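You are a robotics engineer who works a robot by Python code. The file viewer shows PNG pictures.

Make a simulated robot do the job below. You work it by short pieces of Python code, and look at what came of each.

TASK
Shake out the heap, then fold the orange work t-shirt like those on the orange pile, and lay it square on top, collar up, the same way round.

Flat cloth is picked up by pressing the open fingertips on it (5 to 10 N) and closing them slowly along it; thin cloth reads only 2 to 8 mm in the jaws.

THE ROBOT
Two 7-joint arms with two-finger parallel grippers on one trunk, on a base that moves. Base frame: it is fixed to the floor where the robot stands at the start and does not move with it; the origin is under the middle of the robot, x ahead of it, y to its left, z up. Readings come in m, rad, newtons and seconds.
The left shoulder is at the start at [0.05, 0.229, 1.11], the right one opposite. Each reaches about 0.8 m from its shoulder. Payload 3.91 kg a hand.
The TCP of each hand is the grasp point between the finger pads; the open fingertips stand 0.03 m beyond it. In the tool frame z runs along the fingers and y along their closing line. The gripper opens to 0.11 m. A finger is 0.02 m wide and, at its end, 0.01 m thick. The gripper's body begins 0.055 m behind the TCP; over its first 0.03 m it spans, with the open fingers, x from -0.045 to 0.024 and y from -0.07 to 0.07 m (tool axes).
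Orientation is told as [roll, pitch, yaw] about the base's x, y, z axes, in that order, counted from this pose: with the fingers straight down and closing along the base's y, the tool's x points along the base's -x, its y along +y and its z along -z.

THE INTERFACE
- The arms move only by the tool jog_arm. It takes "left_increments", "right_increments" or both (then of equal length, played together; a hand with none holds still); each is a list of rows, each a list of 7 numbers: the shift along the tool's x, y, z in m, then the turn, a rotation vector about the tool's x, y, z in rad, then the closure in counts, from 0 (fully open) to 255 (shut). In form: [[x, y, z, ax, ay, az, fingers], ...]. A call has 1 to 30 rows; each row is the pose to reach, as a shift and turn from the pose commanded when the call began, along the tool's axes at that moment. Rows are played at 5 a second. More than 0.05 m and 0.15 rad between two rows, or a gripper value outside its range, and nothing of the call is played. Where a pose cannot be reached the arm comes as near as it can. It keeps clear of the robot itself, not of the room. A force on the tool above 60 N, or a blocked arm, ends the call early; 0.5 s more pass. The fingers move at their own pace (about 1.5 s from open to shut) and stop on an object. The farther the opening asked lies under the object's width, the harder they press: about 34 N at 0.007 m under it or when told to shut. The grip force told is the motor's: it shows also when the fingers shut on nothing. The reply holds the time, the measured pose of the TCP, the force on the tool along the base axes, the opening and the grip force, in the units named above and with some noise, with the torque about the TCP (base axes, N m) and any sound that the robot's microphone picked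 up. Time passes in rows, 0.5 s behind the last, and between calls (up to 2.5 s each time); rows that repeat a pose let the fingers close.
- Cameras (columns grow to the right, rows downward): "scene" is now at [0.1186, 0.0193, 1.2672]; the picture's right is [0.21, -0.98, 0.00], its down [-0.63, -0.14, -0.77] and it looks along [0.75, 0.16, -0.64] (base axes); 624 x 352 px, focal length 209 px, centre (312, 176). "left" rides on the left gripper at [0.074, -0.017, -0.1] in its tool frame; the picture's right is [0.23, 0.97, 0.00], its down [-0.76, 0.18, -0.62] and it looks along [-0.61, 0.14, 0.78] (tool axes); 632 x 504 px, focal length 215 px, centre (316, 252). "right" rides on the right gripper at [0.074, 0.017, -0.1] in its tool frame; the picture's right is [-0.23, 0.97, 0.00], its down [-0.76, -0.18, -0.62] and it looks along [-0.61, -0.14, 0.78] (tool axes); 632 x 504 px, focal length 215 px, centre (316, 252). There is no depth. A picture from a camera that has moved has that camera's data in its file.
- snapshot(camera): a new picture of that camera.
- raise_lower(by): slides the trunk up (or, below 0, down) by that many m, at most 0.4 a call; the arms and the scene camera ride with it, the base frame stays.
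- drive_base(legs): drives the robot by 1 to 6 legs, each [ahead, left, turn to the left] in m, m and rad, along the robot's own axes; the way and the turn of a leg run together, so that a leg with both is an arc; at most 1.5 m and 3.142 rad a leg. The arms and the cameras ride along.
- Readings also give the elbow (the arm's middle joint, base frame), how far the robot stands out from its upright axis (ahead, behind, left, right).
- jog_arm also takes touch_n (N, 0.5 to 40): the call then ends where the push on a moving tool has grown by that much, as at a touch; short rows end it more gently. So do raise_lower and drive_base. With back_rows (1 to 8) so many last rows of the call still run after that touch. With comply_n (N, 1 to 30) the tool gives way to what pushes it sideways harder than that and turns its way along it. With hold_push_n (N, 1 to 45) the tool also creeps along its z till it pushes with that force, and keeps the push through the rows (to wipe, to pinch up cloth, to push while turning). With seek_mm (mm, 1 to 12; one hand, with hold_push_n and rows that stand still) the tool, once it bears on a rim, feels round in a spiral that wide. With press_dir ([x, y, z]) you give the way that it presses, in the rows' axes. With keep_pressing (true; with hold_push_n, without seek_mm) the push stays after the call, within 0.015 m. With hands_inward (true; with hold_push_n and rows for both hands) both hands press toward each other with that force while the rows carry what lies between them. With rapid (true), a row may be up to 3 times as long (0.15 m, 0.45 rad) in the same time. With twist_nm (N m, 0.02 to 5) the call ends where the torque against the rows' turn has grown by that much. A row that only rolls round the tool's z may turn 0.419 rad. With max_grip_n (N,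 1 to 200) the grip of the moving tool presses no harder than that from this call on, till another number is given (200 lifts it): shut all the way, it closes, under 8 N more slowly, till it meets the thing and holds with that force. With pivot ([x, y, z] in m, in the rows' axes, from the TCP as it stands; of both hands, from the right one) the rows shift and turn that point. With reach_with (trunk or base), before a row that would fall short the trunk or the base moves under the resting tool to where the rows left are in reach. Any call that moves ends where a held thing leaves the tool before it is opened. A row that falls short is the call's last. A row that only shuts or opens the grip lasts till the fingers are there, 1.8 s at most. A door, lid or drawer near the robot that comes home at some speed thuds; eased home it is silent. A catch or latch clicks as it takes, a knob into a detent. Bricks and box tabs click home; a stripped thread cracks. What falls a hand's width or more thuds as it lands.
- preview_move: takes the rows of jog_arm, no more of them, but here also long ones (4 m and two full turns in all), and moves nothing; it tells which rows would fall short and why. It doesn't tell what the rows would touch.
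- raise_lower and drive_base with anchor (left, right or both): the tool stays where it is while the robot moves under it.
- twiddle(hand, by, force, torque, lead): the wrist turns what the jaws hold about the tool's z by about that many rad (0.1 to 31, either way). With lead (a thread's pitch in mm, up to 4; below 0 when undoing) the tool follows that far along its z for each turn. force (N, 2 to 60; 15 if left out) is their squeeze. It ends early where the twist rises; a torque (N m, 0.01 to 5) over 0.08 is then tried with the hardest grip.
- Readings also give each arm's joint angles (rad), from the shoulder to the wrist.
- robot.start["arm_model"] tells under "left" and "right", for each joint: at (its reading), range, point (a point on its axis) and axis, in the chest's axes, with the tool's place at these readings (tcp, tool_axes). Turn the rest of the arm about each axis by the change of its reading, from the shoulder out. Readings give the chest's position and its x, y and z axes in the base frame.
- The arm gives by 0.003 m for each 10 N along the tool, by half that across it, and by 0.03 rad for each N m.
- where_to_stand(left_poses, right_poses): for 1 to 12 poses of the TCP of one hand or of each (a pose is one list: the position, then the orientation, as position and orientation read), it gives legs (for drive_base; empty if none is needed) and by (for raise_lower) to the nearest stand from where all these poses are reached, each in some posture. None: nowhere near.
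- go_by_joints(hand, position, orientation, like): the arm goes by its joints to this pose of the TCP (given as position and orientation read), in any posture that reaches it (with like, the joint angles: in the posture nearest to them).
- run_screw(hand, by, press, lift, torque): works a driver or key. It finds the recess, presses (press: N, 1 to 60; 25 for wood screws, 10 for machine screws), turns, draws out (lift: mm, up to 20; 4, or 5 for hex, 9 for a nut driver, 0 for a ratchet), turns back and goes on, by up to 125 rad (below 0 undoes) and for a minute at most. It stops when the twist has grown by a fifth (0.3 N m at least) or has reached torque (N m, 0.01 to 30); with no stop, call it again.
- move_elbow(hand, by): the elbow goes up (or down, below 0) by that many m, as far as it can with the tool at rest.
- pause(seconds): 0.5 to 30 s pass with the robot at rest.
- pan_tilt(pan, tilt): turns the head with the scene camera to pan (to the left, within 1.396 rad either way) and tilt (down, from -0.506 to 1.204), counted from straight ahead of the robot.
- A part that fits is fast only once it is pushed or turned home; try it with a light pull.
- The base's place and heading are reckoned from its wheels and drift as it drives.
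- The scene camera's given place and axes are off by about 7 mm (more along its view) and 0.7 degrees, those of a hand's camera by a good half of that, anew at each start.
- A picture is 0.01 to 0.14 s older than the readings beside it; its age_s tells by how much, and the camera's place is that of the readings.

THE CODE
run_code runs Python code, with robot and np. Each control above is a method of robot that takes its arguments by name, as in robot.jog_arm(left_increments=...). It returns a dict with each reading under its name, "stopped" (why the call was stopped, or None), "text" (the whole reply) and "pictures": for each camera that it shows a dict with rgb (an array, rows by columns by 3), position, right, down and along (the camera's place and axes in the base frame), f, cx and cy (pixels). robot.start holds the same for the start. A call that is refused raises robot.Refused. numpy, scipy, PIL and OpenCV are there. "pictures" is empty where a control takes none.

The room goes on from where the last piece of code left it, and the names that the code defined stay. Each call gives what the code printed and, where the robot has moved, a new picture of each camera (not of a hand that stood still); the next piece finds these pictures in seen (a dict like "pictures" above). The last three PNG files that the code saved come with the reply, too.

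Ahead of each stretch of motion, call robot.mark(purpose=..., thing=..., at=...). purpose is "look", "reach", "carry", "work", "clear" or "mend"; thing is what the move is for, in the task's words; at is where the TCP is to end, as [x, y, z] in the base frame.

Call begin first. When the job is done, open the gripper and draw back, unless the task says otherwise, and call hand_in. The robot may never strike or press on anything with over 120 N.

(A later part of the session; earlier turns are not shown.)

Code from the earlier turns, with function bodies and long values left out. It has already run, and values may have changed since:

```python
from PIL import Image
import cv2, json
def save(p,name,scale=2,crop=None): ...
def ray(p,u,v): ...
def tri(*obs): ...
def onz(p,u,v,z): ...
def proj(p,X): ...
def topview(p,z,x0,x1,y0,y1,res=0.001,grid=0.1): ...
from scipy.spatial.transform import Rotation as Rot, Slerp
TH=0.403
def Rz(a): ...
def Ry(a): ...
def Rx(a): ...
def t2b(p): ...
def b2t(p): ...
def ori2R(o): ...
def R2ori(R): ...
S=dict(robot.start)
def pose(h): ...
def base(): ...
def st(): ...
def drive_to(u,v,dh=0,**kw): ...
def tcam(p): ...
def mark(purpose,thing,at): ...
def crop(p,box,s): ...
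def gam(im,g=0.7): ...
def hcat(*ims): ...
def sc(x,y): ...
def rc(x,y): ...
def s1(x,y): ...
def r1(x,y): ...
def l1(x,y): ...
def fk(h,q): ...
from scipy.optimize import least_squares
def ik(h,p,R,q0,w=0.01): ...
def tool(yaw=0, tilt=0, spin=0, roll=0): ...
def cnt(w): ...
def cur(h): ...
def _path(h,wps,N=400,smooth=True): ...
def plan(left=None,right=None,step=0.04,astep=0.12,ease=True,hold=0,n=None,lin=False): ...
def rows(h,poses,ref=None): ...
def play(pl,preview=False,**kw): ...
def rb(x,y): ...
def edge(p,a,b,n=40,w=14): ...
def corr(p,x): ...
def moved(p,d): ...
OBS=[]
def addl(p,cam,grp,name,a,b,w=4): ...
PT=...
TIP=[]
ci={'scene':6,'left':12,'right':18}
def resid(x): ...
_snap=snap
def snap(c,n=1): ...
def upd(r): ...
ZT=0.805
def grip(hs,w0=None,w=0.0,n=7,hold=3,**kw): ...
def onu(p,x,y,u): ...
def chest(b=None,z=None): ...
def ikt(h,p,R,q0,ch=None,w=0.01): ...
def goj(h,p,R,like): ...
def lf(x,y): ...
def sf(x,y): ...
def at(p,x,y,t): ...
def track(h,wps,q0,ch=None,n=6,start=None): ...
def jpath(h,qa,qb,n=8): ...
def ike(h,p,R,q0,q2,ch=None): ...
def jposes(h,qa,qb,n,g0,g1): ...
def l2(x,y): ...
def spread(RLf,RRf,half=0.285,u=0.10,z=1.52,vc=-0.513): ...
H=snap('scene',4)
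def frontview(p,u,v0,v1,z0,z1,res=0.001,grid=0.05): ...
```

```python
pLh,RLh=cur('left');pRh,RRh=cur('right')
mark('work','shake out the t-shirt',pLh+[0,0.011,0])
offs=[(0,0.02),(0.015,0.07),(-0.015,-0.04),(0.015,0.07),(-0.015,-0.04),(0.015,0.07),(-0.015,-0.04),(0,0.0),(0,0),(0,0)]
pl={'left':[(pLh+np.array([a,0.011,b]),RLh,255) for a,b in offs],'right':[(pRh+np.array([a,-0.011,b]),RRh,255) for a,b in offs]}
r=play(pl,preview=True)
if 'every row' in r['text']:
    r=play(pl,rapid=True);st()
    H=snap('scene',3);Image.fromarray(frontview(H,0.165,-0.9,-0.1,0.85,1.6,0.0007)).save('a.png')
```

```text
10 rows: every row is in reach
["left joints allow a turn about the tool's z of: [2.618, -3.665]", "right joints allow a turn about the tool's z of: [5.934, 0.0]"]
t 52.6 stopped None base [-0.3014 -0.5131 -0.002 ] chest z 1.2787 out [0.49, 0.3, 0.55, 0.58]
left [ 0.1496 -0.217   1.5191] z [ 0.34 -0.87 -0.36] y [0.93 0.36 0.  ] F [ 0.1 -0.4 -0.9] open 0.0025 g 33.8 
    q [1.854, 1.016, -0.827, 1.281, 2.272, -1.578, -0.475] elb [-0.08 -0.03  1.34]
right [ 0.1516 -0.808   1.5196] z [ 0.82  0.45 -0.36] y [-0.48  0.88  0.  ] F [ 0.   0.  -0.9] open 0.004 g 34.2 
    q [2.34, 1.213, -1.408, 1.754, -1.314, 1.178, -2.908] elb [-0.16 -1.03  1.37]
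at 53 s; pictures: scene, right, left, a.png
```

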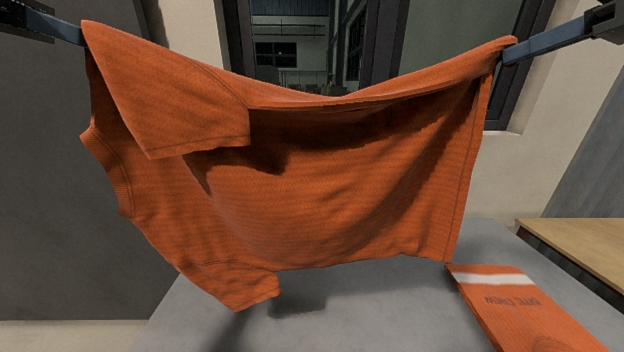

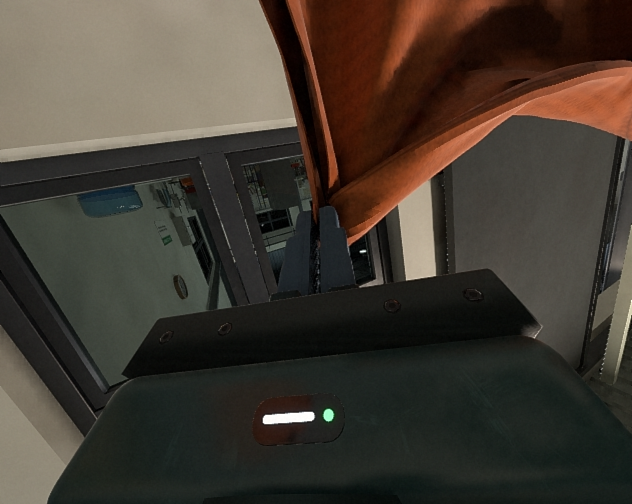

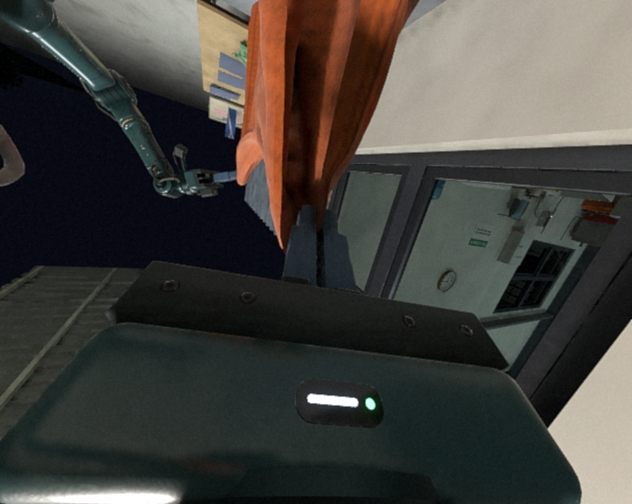

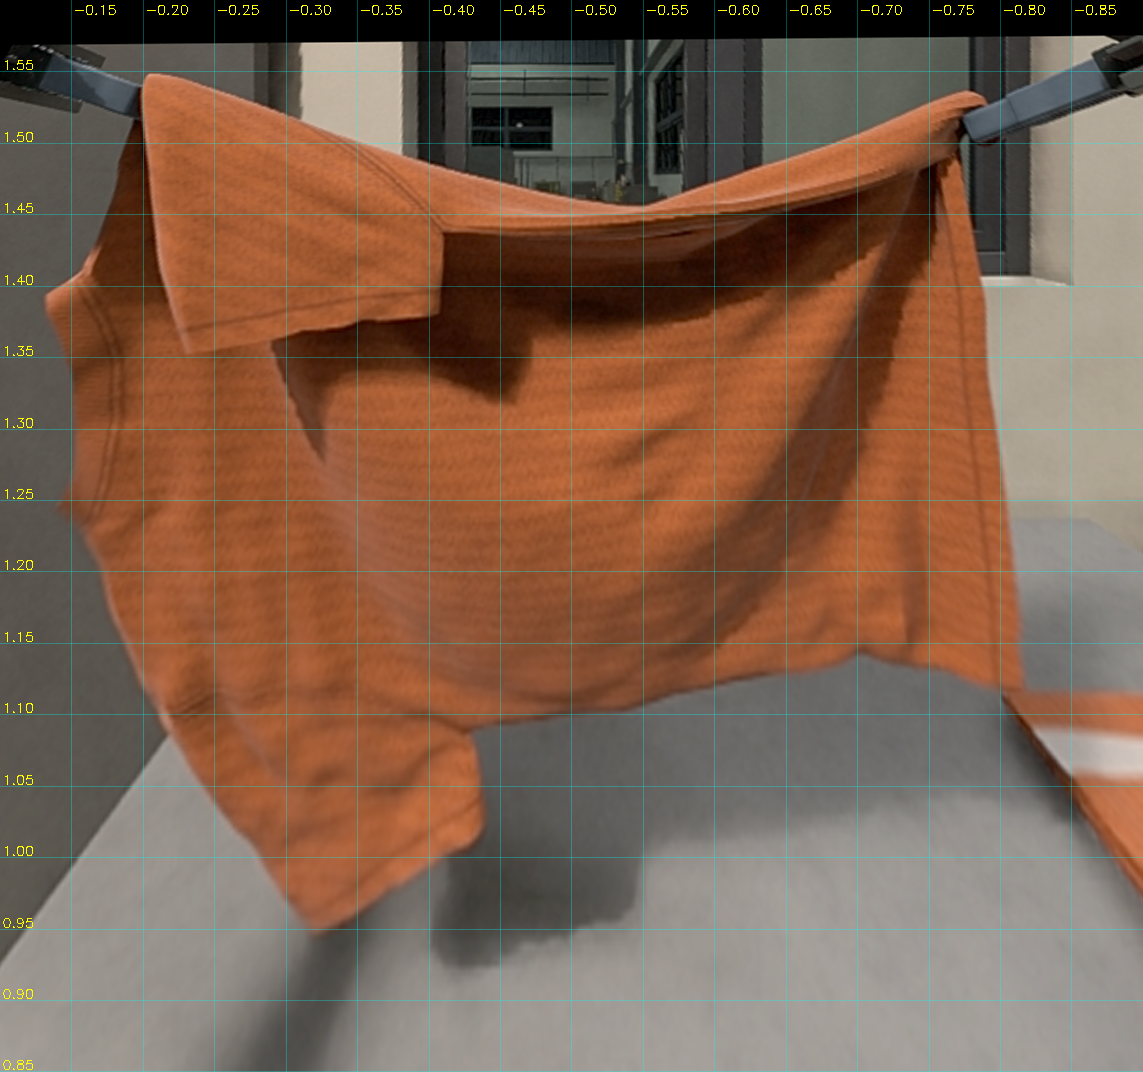

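```python
def P6(p,R): return [float(x) for x in t2b(p)]+[float(x) for x in R2ori(Rz(TH)@R)]
for u in(0.35,0.42,0.48,0.54,0.60,0.66):
    try:
        r=robot.where_to_stand(left_poses=[P6([u,-0.22,0.84],tool(0,0))],right_poses=[P6([u,-0.80,0.84],tool(0,0))]);print(u,r['text'])
    except robot.Refused as e: print(u,e)
```

```text
0.35 legs: [[0.15, 0.0, 0.0]]
by: -0.2
0.42 legs: [[0.15, 0.0, 0.0]]
by: -0.2
0.48 legs: None
by: None
0.54 legs: None
by: None
0.6 legs: None
by: None
0.66 legs: None
by: None
at 55 s; pictures: scene
```

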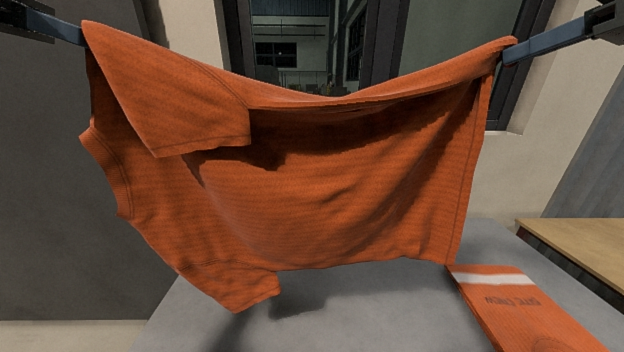

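```python
def tip(h,d=0.025): p,R=cur(h);return p+d*R[:,2]
def T(p,R,g=255,d=0.025): return (np.array(p,float)-d*R[:,2],R,g)
print(tip('left'),tip('right'))
for RLb,RRb in[(tool(-1.3,1.0),tool(0.3,0.6)),(tool(-1.2,0.9),tool(0.2,0.4)),(tool(-1.2,1.0),tool(0.6,0.9,-0.4))]:
  for ub in(-0.05,-0.08):
    print(ub);play(plan(left=[T([ub,-0.225,1.45],RLb)],right=[T([ub,-0.803,1.45],RRb)],step=0.025,astep=0.08),preview=True)
ch=chest([-0.17,-0.513,0],1.08)
print(ikt('left',*T([0.545,-0.225,0.845],tool(-0.6,0.8))[:2],S['left_joint angles'],ch))
print(ikt('right',*T([0.56,-0.803,0.845],tool(0.3,0.8))[:2],S['right_joint angles'],ch))
```

```text
[ 0.1581 -0.2387  1.51  ] [ 0.1721 -0.7968  1.5106]
-0.05
11 rows: every row is in reach
-0.08
12 rows: every row is in reach
-0.05
13 rows: right hand would fall short: row 13 (row 13: joint 1, 6 at its end (1 is at the shoulder); short by 0.01 m and 0.035 rad; another posture of the arm reaches the last pose; with reach_with the robot looks for a place from which the rows are in reach)
-0.08
13 rows: right hand would fall short: row 12, 13 (row 12: joint 1, 6 at its end (1 is at the shoulder); short by 0.018 m and 0.07 rad; another posture of the arm reaches the last pose; with reach_with the robot looks for a place from which the rows are in reach)
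-0.05
11 rows: every row is in reach
-0.08
12 rows: every row is in reach
(array([ 1.2723,  0.6996, -1.2558,  0.925 ,  1.719 , -0.8116, -0.5743]), np.float64(1.327675193903948e-05), np.float64(0.00010736217070471118), array([ 0.1202, -0.0989,  1.0126]))
(array([ 1.5479,  0.6983, -1.8444,  1.0696, -1.5743,  0.5091, -2.982 ]), np.float64(0.00240962324393429), np.float64(0.023506846532208966), array([ 0.1297, -0.9265,  1.0688]))
at 55 s; pictures: scene
```

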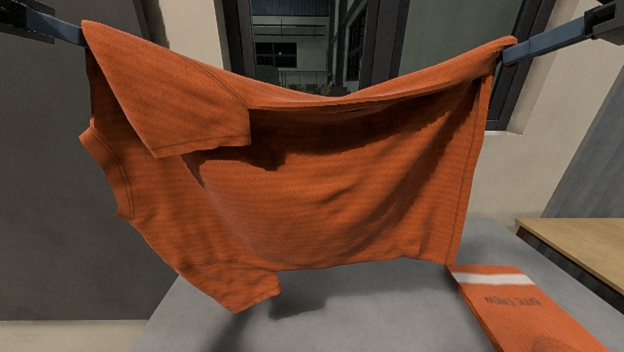

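```python
RLb,RRb=tool(-1.2,1.0),tool(0.6,0.9,-0.4)
mark('carry','lay the t-shirt face down on the table',T([-0.07,-0.225,1.45],RLb)[0])
r=play(plan(left=[T([-0.07,-0.225,1.45],RLb)],right=[T([-0.07,-0.803,1.45],RRb)],step=0.025,astep=0.08));st()
r=upd(robot.pan_tilt(pan=0.0,tilt=0.95))
H2={c:snap(c,2) for c in('scene','left','right')}
```

```text
["left joints allow a turn about the tool's z of: [2.793, -3.142]", "right joints allow a turn about the tool's z of: [5.236, -0.698]"]
t 58.0 stopped None base [-0.3014 -0.5132 -0.002 ] chest z 1.278 out [0.3, 0.3, 0.6, 0.6]
left [-0.0785 -0.2056  1.4636] z [ 0.3  -0.79 -0.53] y [ 0.93  0.36 -0.01] F [ 0.1 -0.6 -0.7] open 0.0025 g 34.4 
    q [1.843, 1.578, -0.653, 1.906, 2.642, -1.677, -0.209] elb [-0.24  0.02  1.3 ]
right [-0.0872 -0.8152  1.466 ] z [ 0.64  0.45 -0.62] y [-0.33  0.89  0.3 ] F [ 0.   0.3 -0.3] open 0.004 g 33.8 
    q [2.656, 1.468, -1.196, 2.072, -0.836, 1.791, -2.297] elb [-0.23 -1.05  1.33]
at 59 s; pictures: scene, right, left
```

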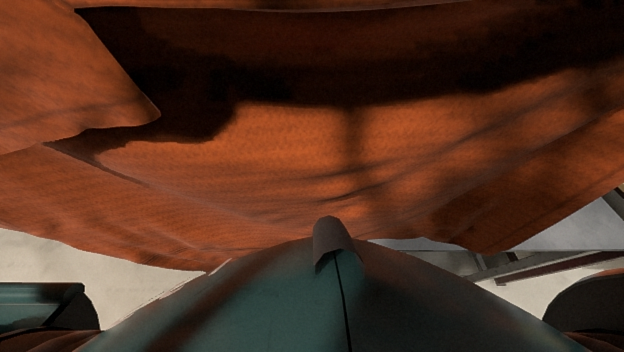

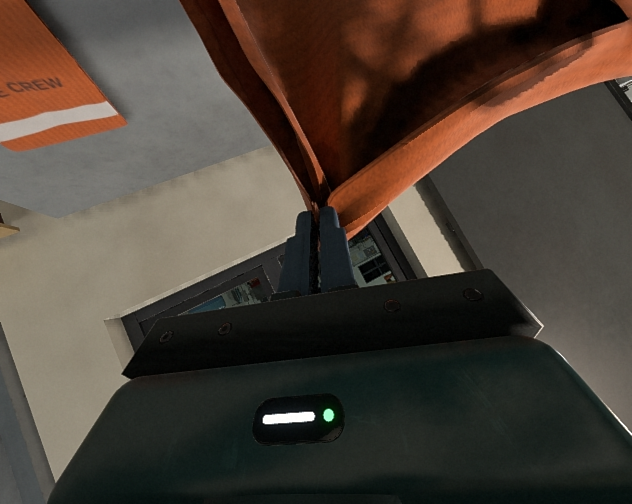

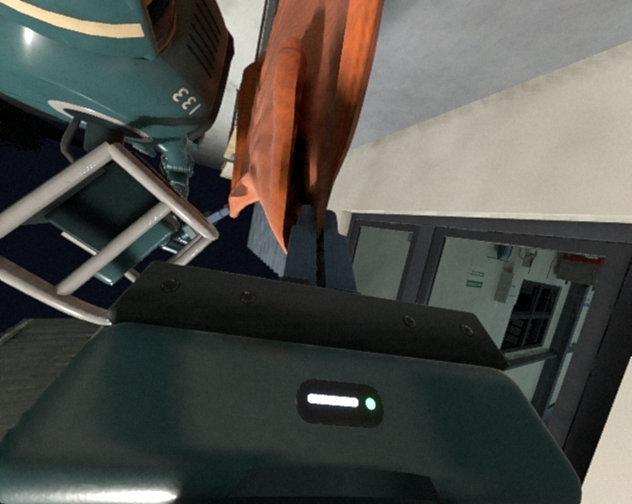

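```python
def onv(p,x,y,v):
    o,d=ray(p,x,y);return o+d*(v-o[1])/d[1]
for xy in[(212,2),(225,25),(233,40),(233,60),(222,95),(212,125),(200,137)]:
    print(xy,onv(H2['left'],*xy,-0.513)-[-0.3014,0,1.278])
print(onz(H2['scene'],207,272,0.9),onz(H2['scene'],487,253,1.04),onz(H2['scene'],330,216,1.2))
Image.fromarray(gam(crop(H2['left'],(0,0,400,260),3),0.6)).save('a.png')
```

```text
(212, 2) [ 0.1353 -0.513  -0.1251]
(225, 25) [ 0.1564 -0.513  -0.1057]
(233, 40) [ 0.1703 -0.513  -0.0919]
(233, 60) [ 0.1746 -0.513  -0.0642]
(222, 95) [ 0.1667 -0.513  -0.0067]
(212, 125) [ 0.1591 -0.513   0.0434]
(200, 137) [ 0.1451 -0.513   0.0676]
[-0.0878 -0.2673  0.9   ] [-0.0802 -0.8275  1.04  ] [-0.0829 -0.5301  1.2   ]
at 59 s; pictures: a.png
```

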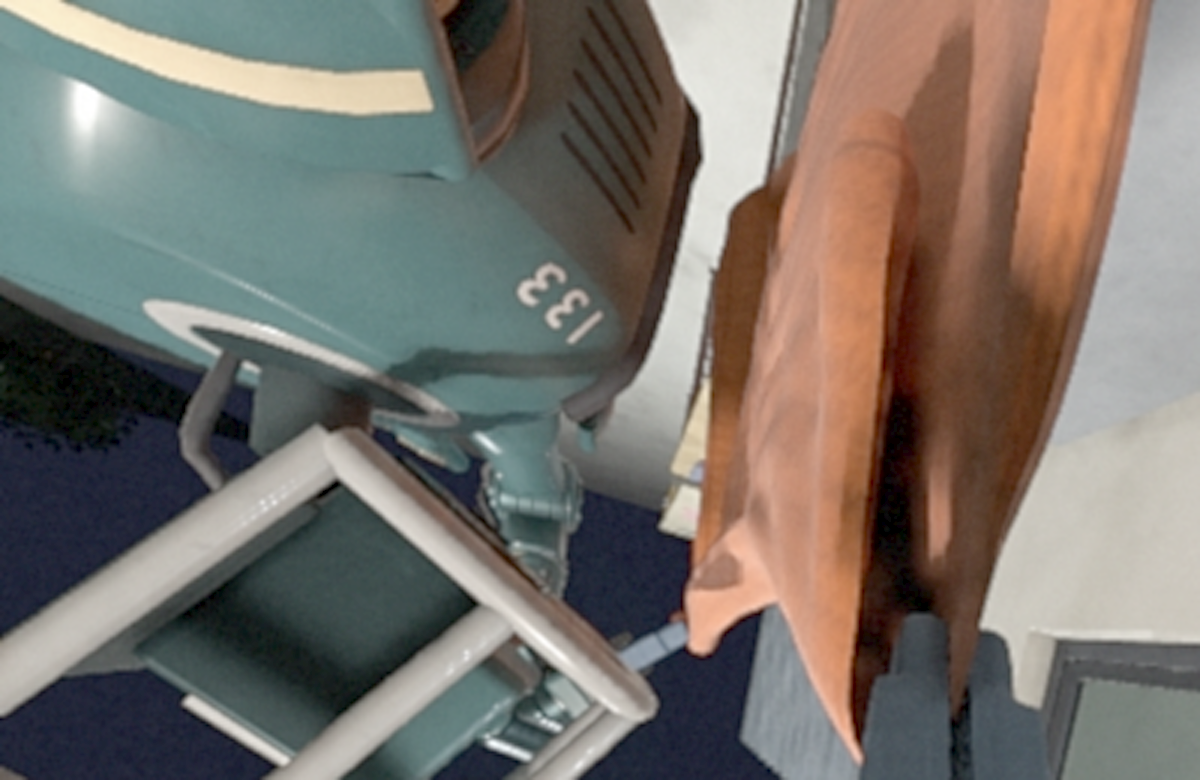

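```python
mark('carry','lay the t-shirt face down on the table',[0.53,-0.21,0.86])
r=upd(robot.raise_lower(by=-0.2));st()
RLc,RRc=tool(-0.9,0.9),tool(0.5,0.85,-0.5)
pl=plan(left=[T([-0.02,-0.225,1.15],tool(-1.1,0.95)),T([0.2,-0.225,1.05],RLc)],right=[T([-0.02,-0.803,1.15],RRb),T([0.2,-0.803,1.05],RRc)],step=0.025,astep=0.08)
r=play(pl,preview=True)
if 'every row' in r['text']:
    r=play(pl);st()
```

```text
t 62.5 stopped None base [-0.3014 -0.5131 -0.002 ] chest z 1.0782 out [0.3, 0.3, 0.6, 0.6]
left [-0.0779 -0.206   1.264 ] z [ 0.31 -0.78 -0.54] y [ 0.93  0.36 -0.  ] F [-0.  -0.5 -0.8] open 0.0025 g 34.4 
    q [1.861, 1.571, -0.665, 1.904, 2.634, -1.682, -0.204] elb [-0.24  0.02  1.1 ]
right [-0.087  -0.815   1.2662] z [ 0.65  0.44 -0.62] y [-0.32  0.9   0.3 ] F [ 0.3  0.5 -0.6] open 0.004 g 34.2 
    q [2.618, 1.463, -1.152, 2.075, -0.843, 1.796, -2.288] elb [-0.23 -1.05  1.13]
16 rows: every row is in reach
["left joints allow a turn about the tool's z of: [2.443, -3.491]", "right joints allow a turn about the tool's z of: [5.411, -0.524]"]
t 66.3 stopped None base [-0.3014 -0.5131 -0.002 ] chest z 1.0778 out [0.51, 0.3, 0.59, 0.59]
left [ 0.1872 -0.2106  1.0654] z [ 0.49 -0.62 -0.62] y [ 0.79  0.62 -0.  ] F [-0.2 -0.4 -0.6] open 0.0025 g 34.1 
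    q [1.553, 1.367, -1.211, 1.805, 2.049, -1.087, -0.485] elb [-0.17  0.01  1.08]
right [ 0.1836 -0.8108  1.0653] z [ 0.66  0.36 -0.66] y [-0.15  0.92  0.36] F [ 0.   0.5 -0.4] open 0.004 g 33.9 
    q [2.084, 1.381, -1.749, 2.035, -1.491, 0.979, -2.442] elb [-0.18 -1.05  1.11]
at 66 s; pictures: scene, right, left
```

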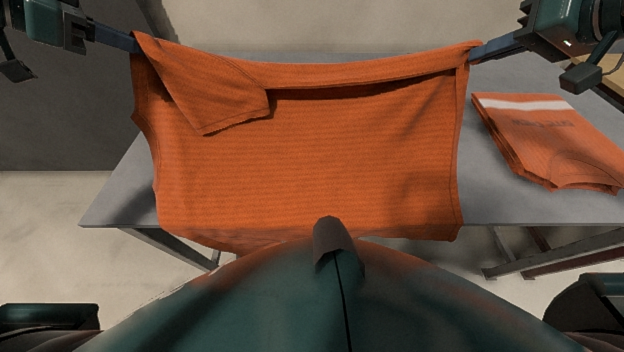

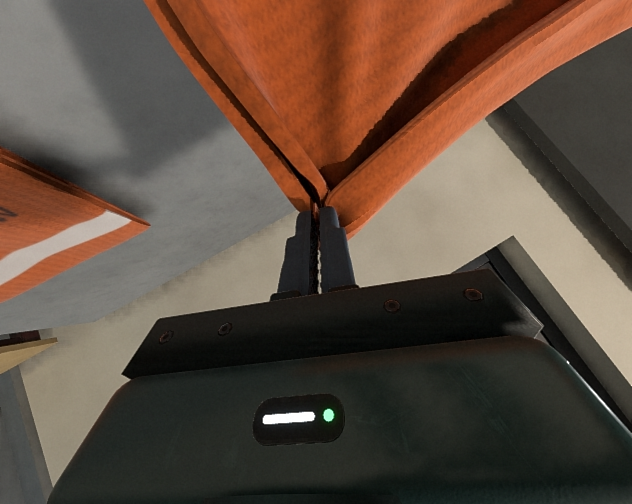

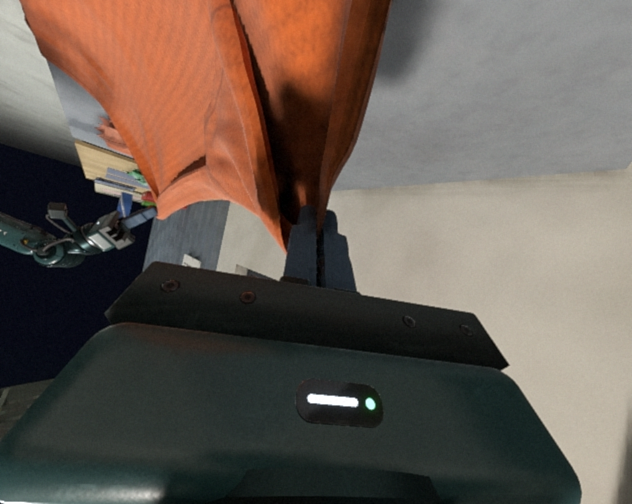

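```python
t0=S['time']
r=drive_to(-0.178,-0.513);print(S['time']-t0,r['stopped']);st()
RLd,RRd=tool(-0.65,0.75),tool(0.4,0.75,-0.55)
pl=plan(left=[T([0.43,-0.225,0.92],tool(-0.75,0.8)),T([0.52,-0.225,0.85],RLd)],right=[T([0.435,-0.803,0.92],tool(0.45,0.8,-0.55)),T([0.53,-0.803,0.85],RRd)],step=0.02,astep=0.08)
r=play(pl,preview=True)
if 'every row' in r['text']:
    r=play(pl);st()
    J=snap('scene',4);Image.fromarray(gam(topview(J,ZT+0.005,-0.1,0.7,-1.35,0.05,0.001,0.05),0.8)).save('a.png')
```

```text
2.5 None
t 68.8 stopped None base [-0.1763 -0.5177  0.003 ] chest z 1.0778 out [0.51, 0.3, 0.59, 0.59]
left [ 0.309  -0.209   1.0653] z [ 0.49 -0.62 -0.62] y [ 0.78  0.62 -0.  ] F [ 0.  -0.4 -0.6] open 0.0025 g 34.1 
    q [1.552, 1.365, -1.211, 1.803, 2.049, -1.087, -0.485] elb [-0.05  0.01  1.08]
right [ 0.3059 -0.8104  1.0654] z [ 0.66  0.37 -0.66] y [-0.15  0.92  0.36] F [ 0.2 -0.2 -0.4] open 0.004 g 34.1 
    q [2.084, 1.384, -1.749, 2.037, -1.489, 0.981, -2.445] elb [-0.06 -1.05  1.11]
16 rows: every row is in reach
["left joints allow a turn about the tool's z of: [2.443, -3.665]", "right joints allow a turn about the tool's z of: [6.109, -0.349]"]
t 72.5 stopped None base [-0.1757 -0.5178  0.003 ] chest z 1.077 out [0.72, 0.3, 0.49, 0.49]
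left [ 0.5072 -0.2151  0.8689] z [ 0.54 -0.42 -0.73] y [ 0.61  0.79 -0.  ] F [-0.1 -0.4  0. ] open 0.0025 g 34.4 
    q [1.344, 0.744, -1.367, 0.974, 1.799, -0.857, -0.593] elb [ 0.11 -0.09  1.03]
right [ 0.5135 -0.8097  0.8675] z [ 0.63  0.26 -0.73] y [0.02 0.93 0.35] F [ 0.2  0.1 -0.2] open 0.0038 g 34.4 
    q [1.573, 0.757, -1.829, 1.124, -1.405, 0.59, -2.667] elb [ 0.11 -0.94  1.07]
at 73 s; pictures: scene, right, left, a.png
```

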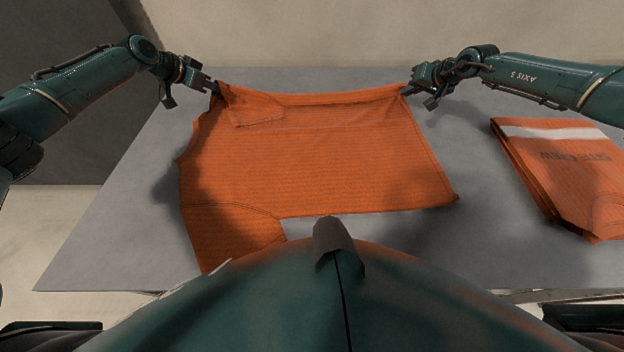

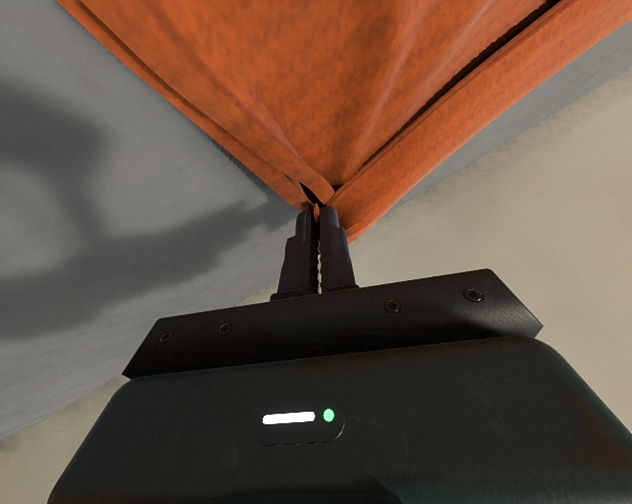

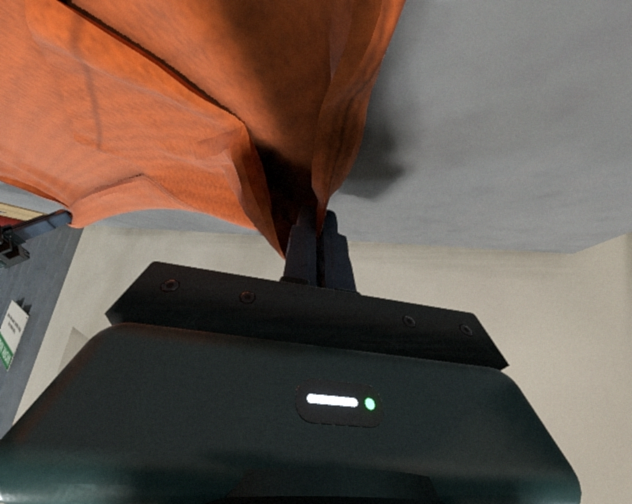

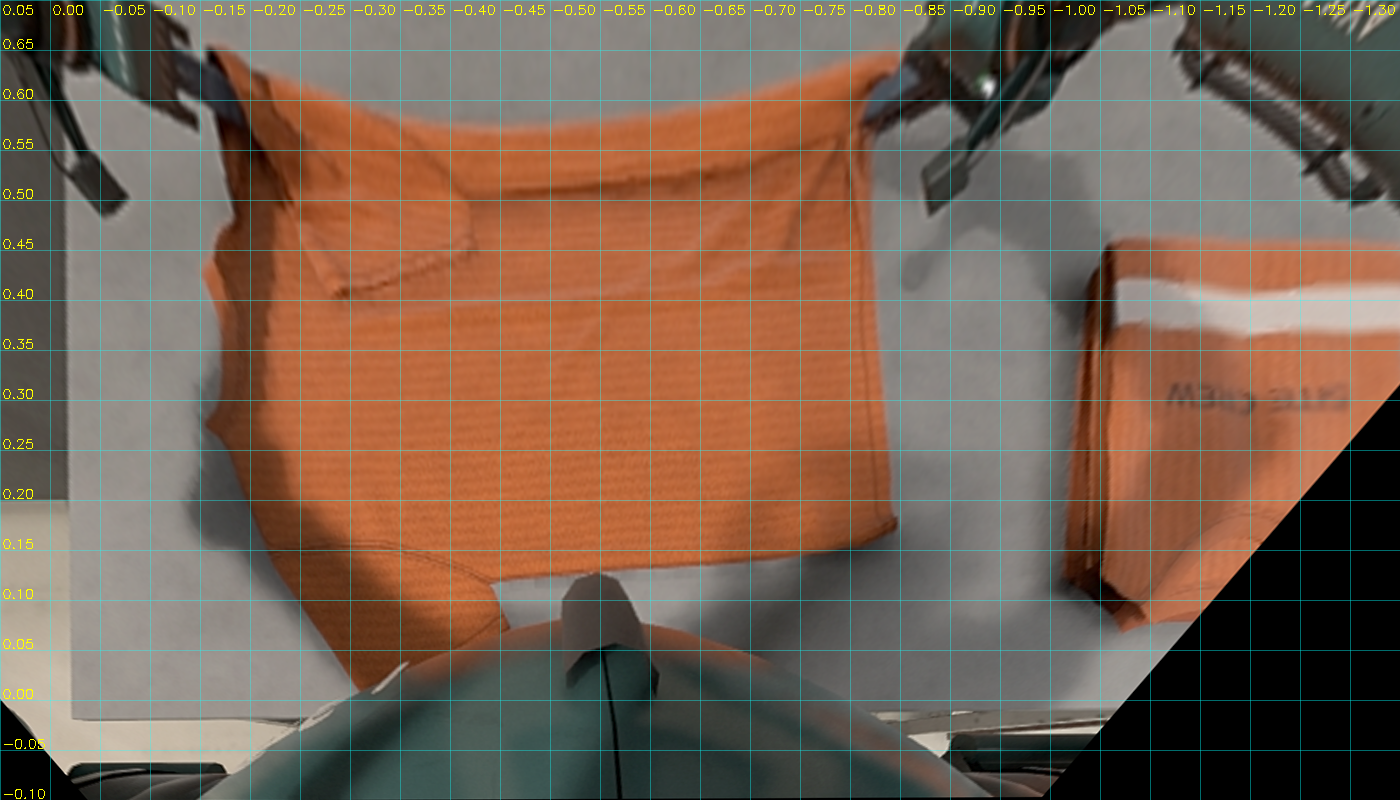

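```python
Jr=_snap('scene',6);JL=_snap('left',4);JR=_snap('right',4)
OBS0=list(OBS)
addl(Jr,'scene',2,'left',(38,284),(160,105));addl(Jr,'scene',2,'far',(210,67),(400,67));
PT+= [(Jr,'scene',2,'NL',(32,290))]
save(gam(Jr['rgb']),'b.png',3)
def resid2(x):
    z,u0,v0,th,L,D=x[:6];out=[]
    def tp(a,b): return np.array([u0,v0,z])+Rz(th)@np.array([a,b,0])
    Cn={'NL':tp(0,0),'NR':tp(0,-L),'FL':tp(D,0),'FR':tp(D,-L)}
    E_={'near':('NL','NR'),'left':('NL','FL'),'right':('NR','FR'),'far':('FL','FR')}
    cache={}
    def cam(p,c,g):
        if id(p) not in cache:
            q=corr(p,x[ci[c]:ci[c]+6]);cache[id(p)]=moved(q,x[21+3*g:24+3*g]) if g else q
        return cache[id(p)]
    for p,c,g,name,uv in OBS:
        q=cam(p,c,g);o,d=ray(q,*uv);n=np.cross(Cn[E_[name][0]]-o,Cn[E_[name][1]]-o);out.append(n@d/np.linalg.norm(n)*q['f']/1.0)
    for p,c,g,name,uv in PT: out+=list((proj(cam(p,c,g),Cn[name])-uv)/0.7)
    for p,X,uv in TIP: out+=list((proj(corr(p,x[6:12]),X)-uv)/3)
    out+=list(x[6:9]/0.009)+list(x[9:12]/0.006)
    for k in(12,18): out+=list(x[k:k+3]/0.006)+list(x[k+3:k+6]/0.004)
    out+=list(x[24:27]/0.008)+list(x[27:30]/0.004)+[(z-0.804)/0.003]
    return np.array(out)
x0=np.zeros(30);x0[:6]=[0.80,0,0,0,1.5,0.8]
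s=least_squares(resid2,x0);print(s.x[:6]);print(s.x[6:24].reshape(3,6),s.x[24:]);print(s.cost,len(s.fun))
CAL={'scene':s.x[6:12].copy(),'left':s.x[12:18].copy(),'right':s.x[18:24].copy()}
J=corr(Jr,CAL['scene'])
Image.fromarray(gam(topview(J,ZT+0.003,-0.05,0.7,-0.95,-0.05,0.0006,0.05),0.8)).save('a.png')
```

```text
scene left [ 0.  -0.  -0.1  0.   0.1  0.1 -0.  -0.1]
scene far [-0.2 -0.1  0.1 -0.3  0.2  0.6  0.4 -0.8]
[ 0.8014 -0.0127 -0.0105  0.0099  1.5045  0.7864]
[[ 0.0013  0.0064 -0.0063 -0.0097 -0.0128 -0.0063]
 [ 0.0036 -0.0054 -0.0027 -0.0018  0.0004  0.0003]
 [-0.0031  0.0014 -0.0036  0.0042 -0.002   0.0004]] [ 0.0017  0.0037  0.0013  0.0014  0.0006 -0.0017]
20.335248060829397 161
at 73 s; pictures: b.png, a.png
```

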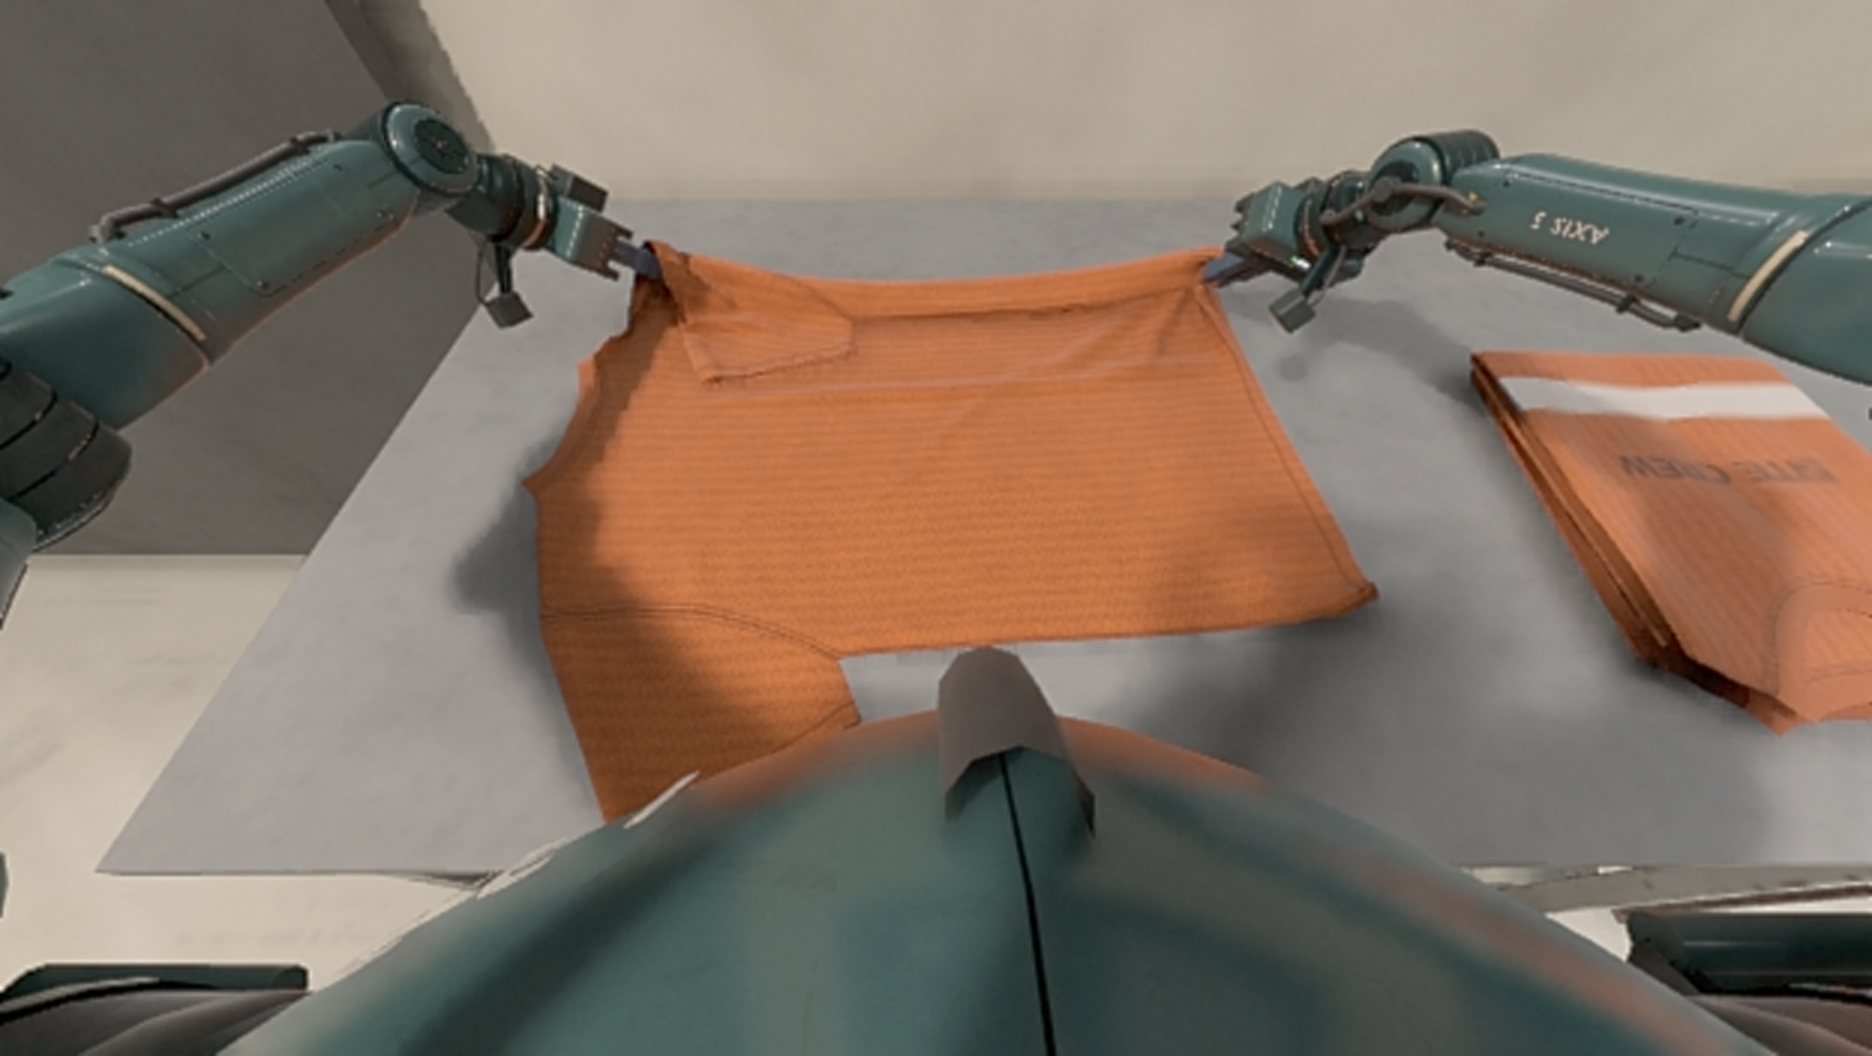

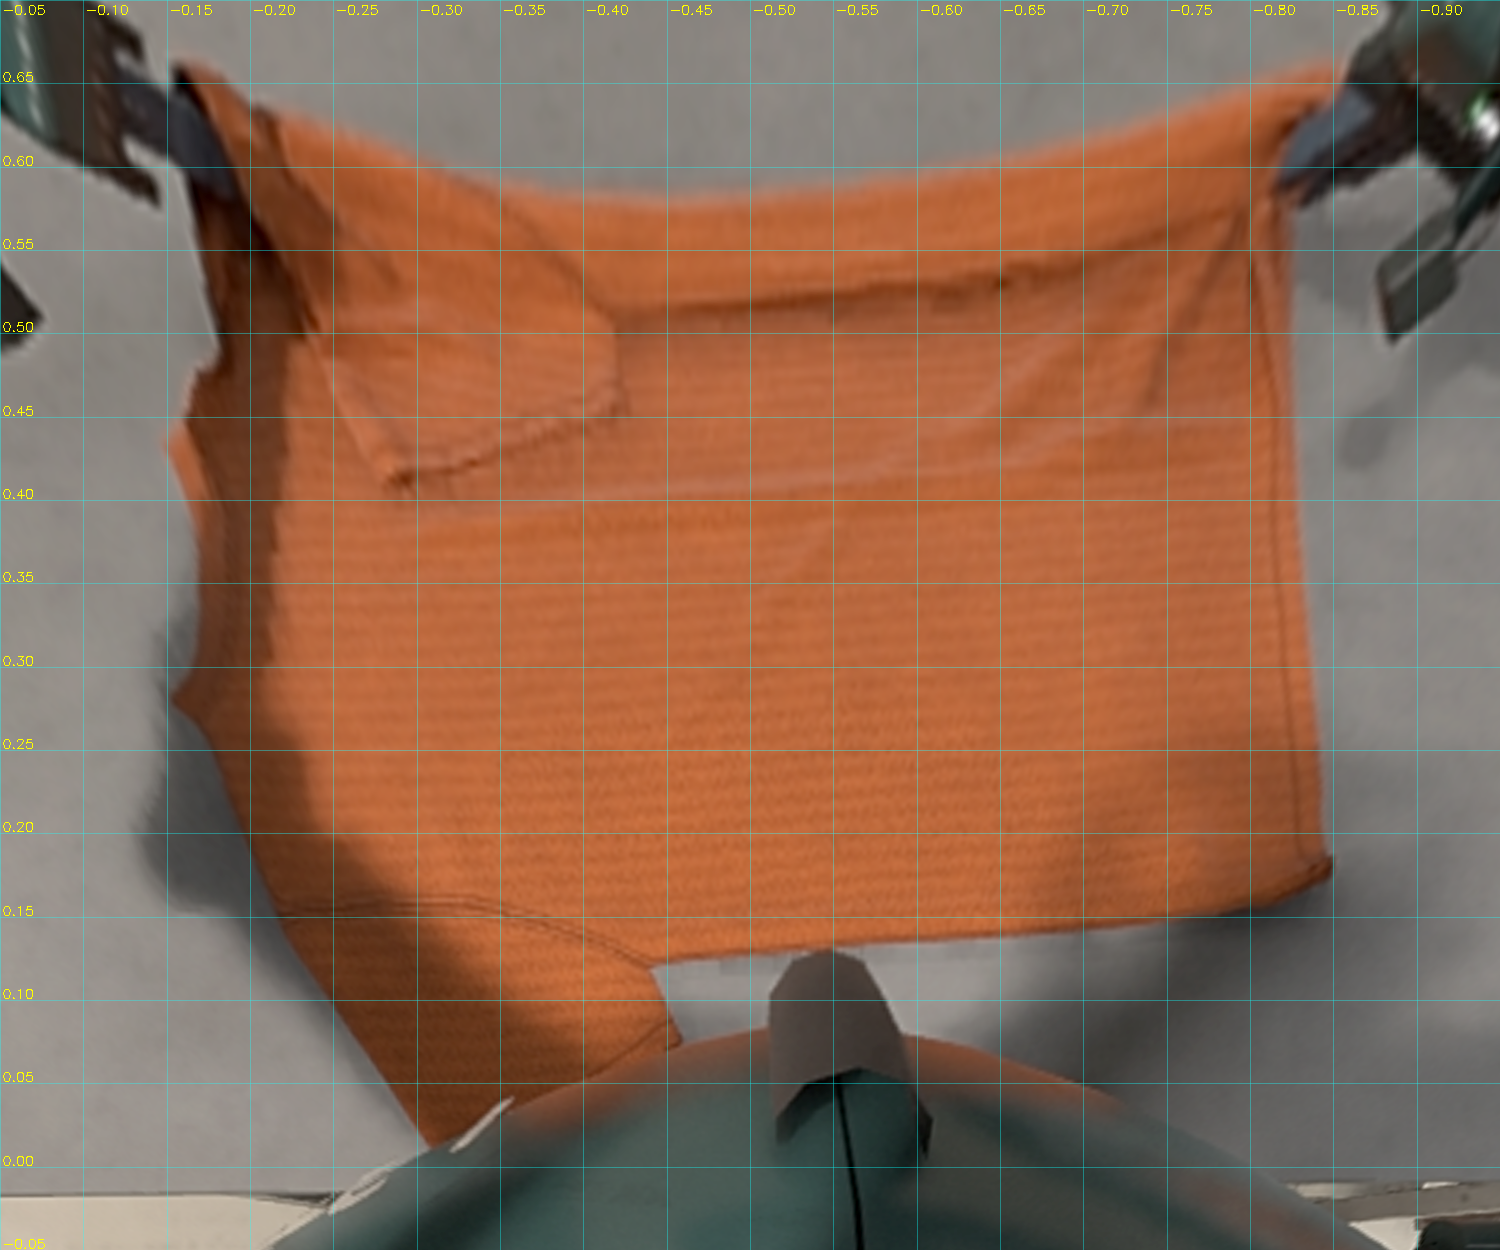

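```python
RLe=Ry(-0.6)@tool(-1.45,0.8);RRe=tool(0.45,0.8,-0.55)
def mid(Ra,Rb,t): return Slerp([0,1],Rot.from_matrix(np.array([Ra,Rb])))(t).as_matrix()
mark('work','fold the far side of the t-shirt in',T([0.44,-0.22,0.85],RLe)[0])
pl=plan(left=[T([0.495,-0.222,0.885],mid(RLd,RLe,0.6)),T([0.46,-0.22,0.88],RLe),T([0.437,-0.22,0.85],RLe)],
        right=[T([0.515,-0.806,0.875],RRe),T([0.49,-0.808,0.87],RRe),T([0.472,-0.808,0.84],RRe)],step=0.015,astep=0.12)
r=play(pl,preview=True)
def top(n=4,box=(-0.05,0.7,-0.95,-0.05),res=0.0006,name='a.png',z=None):
    global J
    J=snap('scene',n);Image.fromarray(gam(topview(J,(ZT+0.006) if z is None else z,*box,res,0.05),0.8)).save(name)
if 'every row' in r['text']:
    r=play(pl);st();top()
```

```text
13 rows: every row is in reach
["left joints allow a turn about the tool's z of: [1.047, -5.236]", "right joints allow a turn about the tool's z of: [5.934, -0.349]"]
t 76.2 stopped None base [-0.1757 -0.5177  0.003 ] chest z 1.0786 out [0.66, 0.3, 0.54, 0.54]
left [ 0.4252 -0.2018  0.8631] z [ 0.47 -0.71 -0.52] y [0.82 0.13 0.56] F [ 0.3 -0.7  0.1] open 0.0025 g 33.4 
    q [0.993, 0.965, -1.007, 1.201, 2.155, -0.932, -1.895] elb [ 0.04 -0.04  0.98]
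right [ 0.457  -0.8153  0.8589] z [ 0.64  0.31 -0.7 ] y [-0.04  0.92  0.38] F [ 0.4  0.2 -0.6] open 0.0038 g 33.9 
    q [1.597, 0.955, -1.892, 1.429, -1.531, 0.478, -2.56] elb [ 0.07 -0.99  1.08]
at 76 s; pictures: scene, right, left, a.png
```

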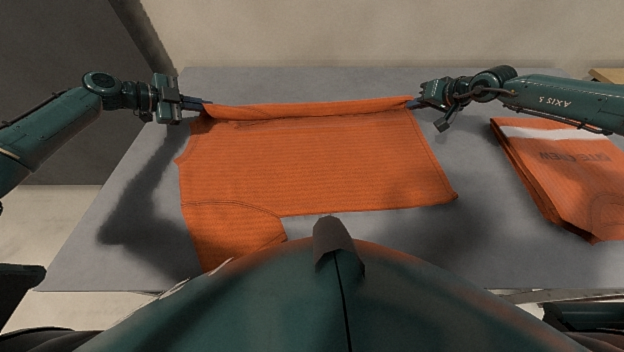

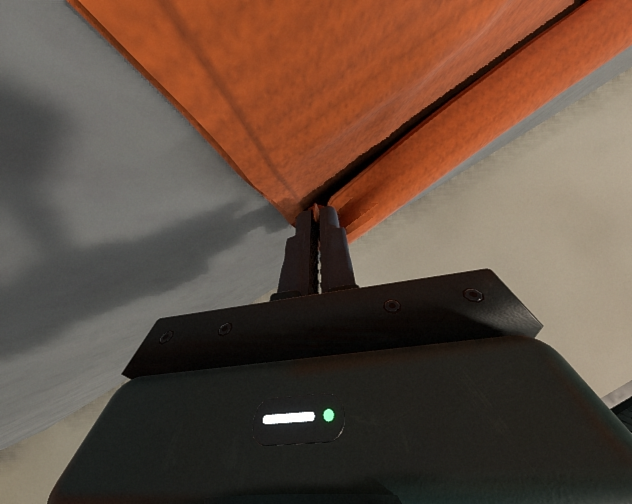

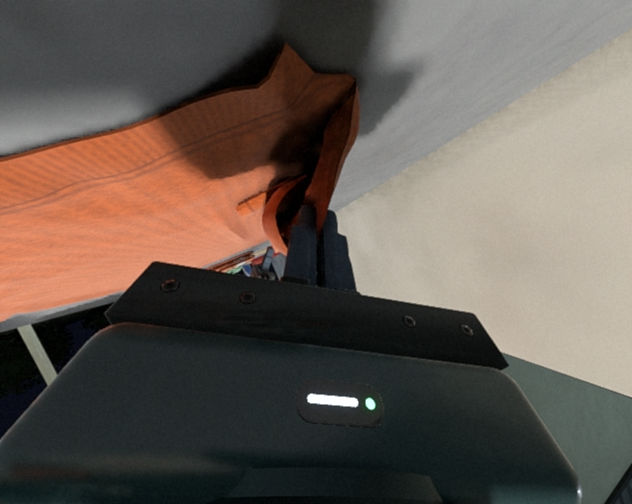

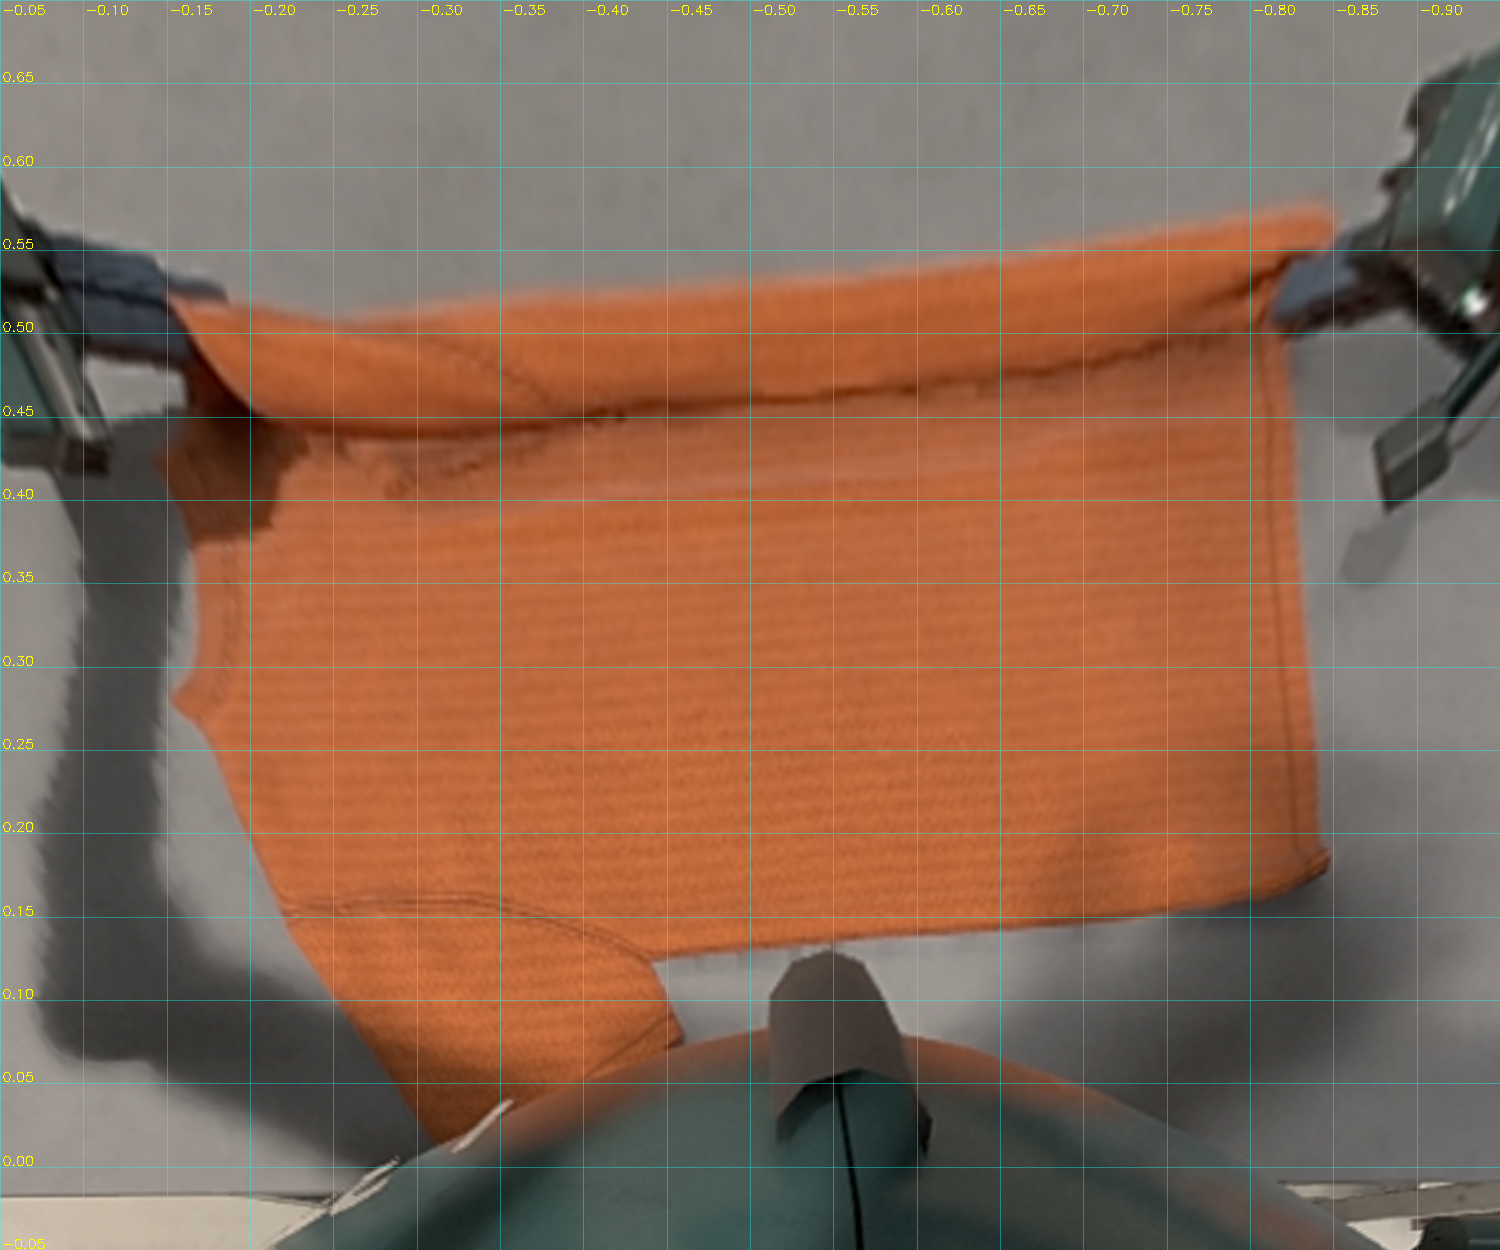

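```python
mark('mend','lay the far sleeve flat under the fold',T([0.315,-0.22,0.99],RLe)[0])
pl=plan(left=[T([0.42,-0.22,0.94],RLe),T([0.37,-0.22,0.99],RLe),T([0.315,-0.22,0.99],RLe)],
        right=[T([0.455,-0.808,0.93],RRe),T([0.40,-0.808,0.975],RRe),T([0.345,-0.808,0.975],RRe)],step=0.022)
r=play(pl,preview=True)
if 'every row' in r['text']:
    r=play(pl);st();top();save(gam(J['rgb']),'b.png',3)
```

```text
12 rows: every row is in reach
["left joints allow a turn about the tool's z of: [1.396, -4.538]", "right joints allow a turn about the tool's z of: [5.236, -0.698]"]
t 79.2 stopped None base [-0.1757 -0.5177  0.003 ] chest z 1.0776 out [0.53, 0.3, 0.59, 0.59]
left [ 0.3032 -0.2025  1.0029] z [ 0.46 -0.72 -0.52] y [0.82 0.12 0.56] F [ 0.1 -0.9 -0.3] open 0.0025 g 33.3 
    q [1.119, 1.431, -0.993, 1.806, 2.236, -0.927, -1.557] elb [-0.07  0.02  1.06]
right [ 0.3288 -0.8163  0.9924] z [ 0.64  0.31 -0.7 ] y [-0.04  0.93  0.37] F [ 0.1  0.6 -0.3] open 0.0038 g 34.3 
    q [1.946, 1.347, -1.831, 2.011, -1.649, 0.857, -2.316] elb [-0.04 -1.04  1.1 ]
at 79 s; pictures: scene, right, left, a.png, b.png
```

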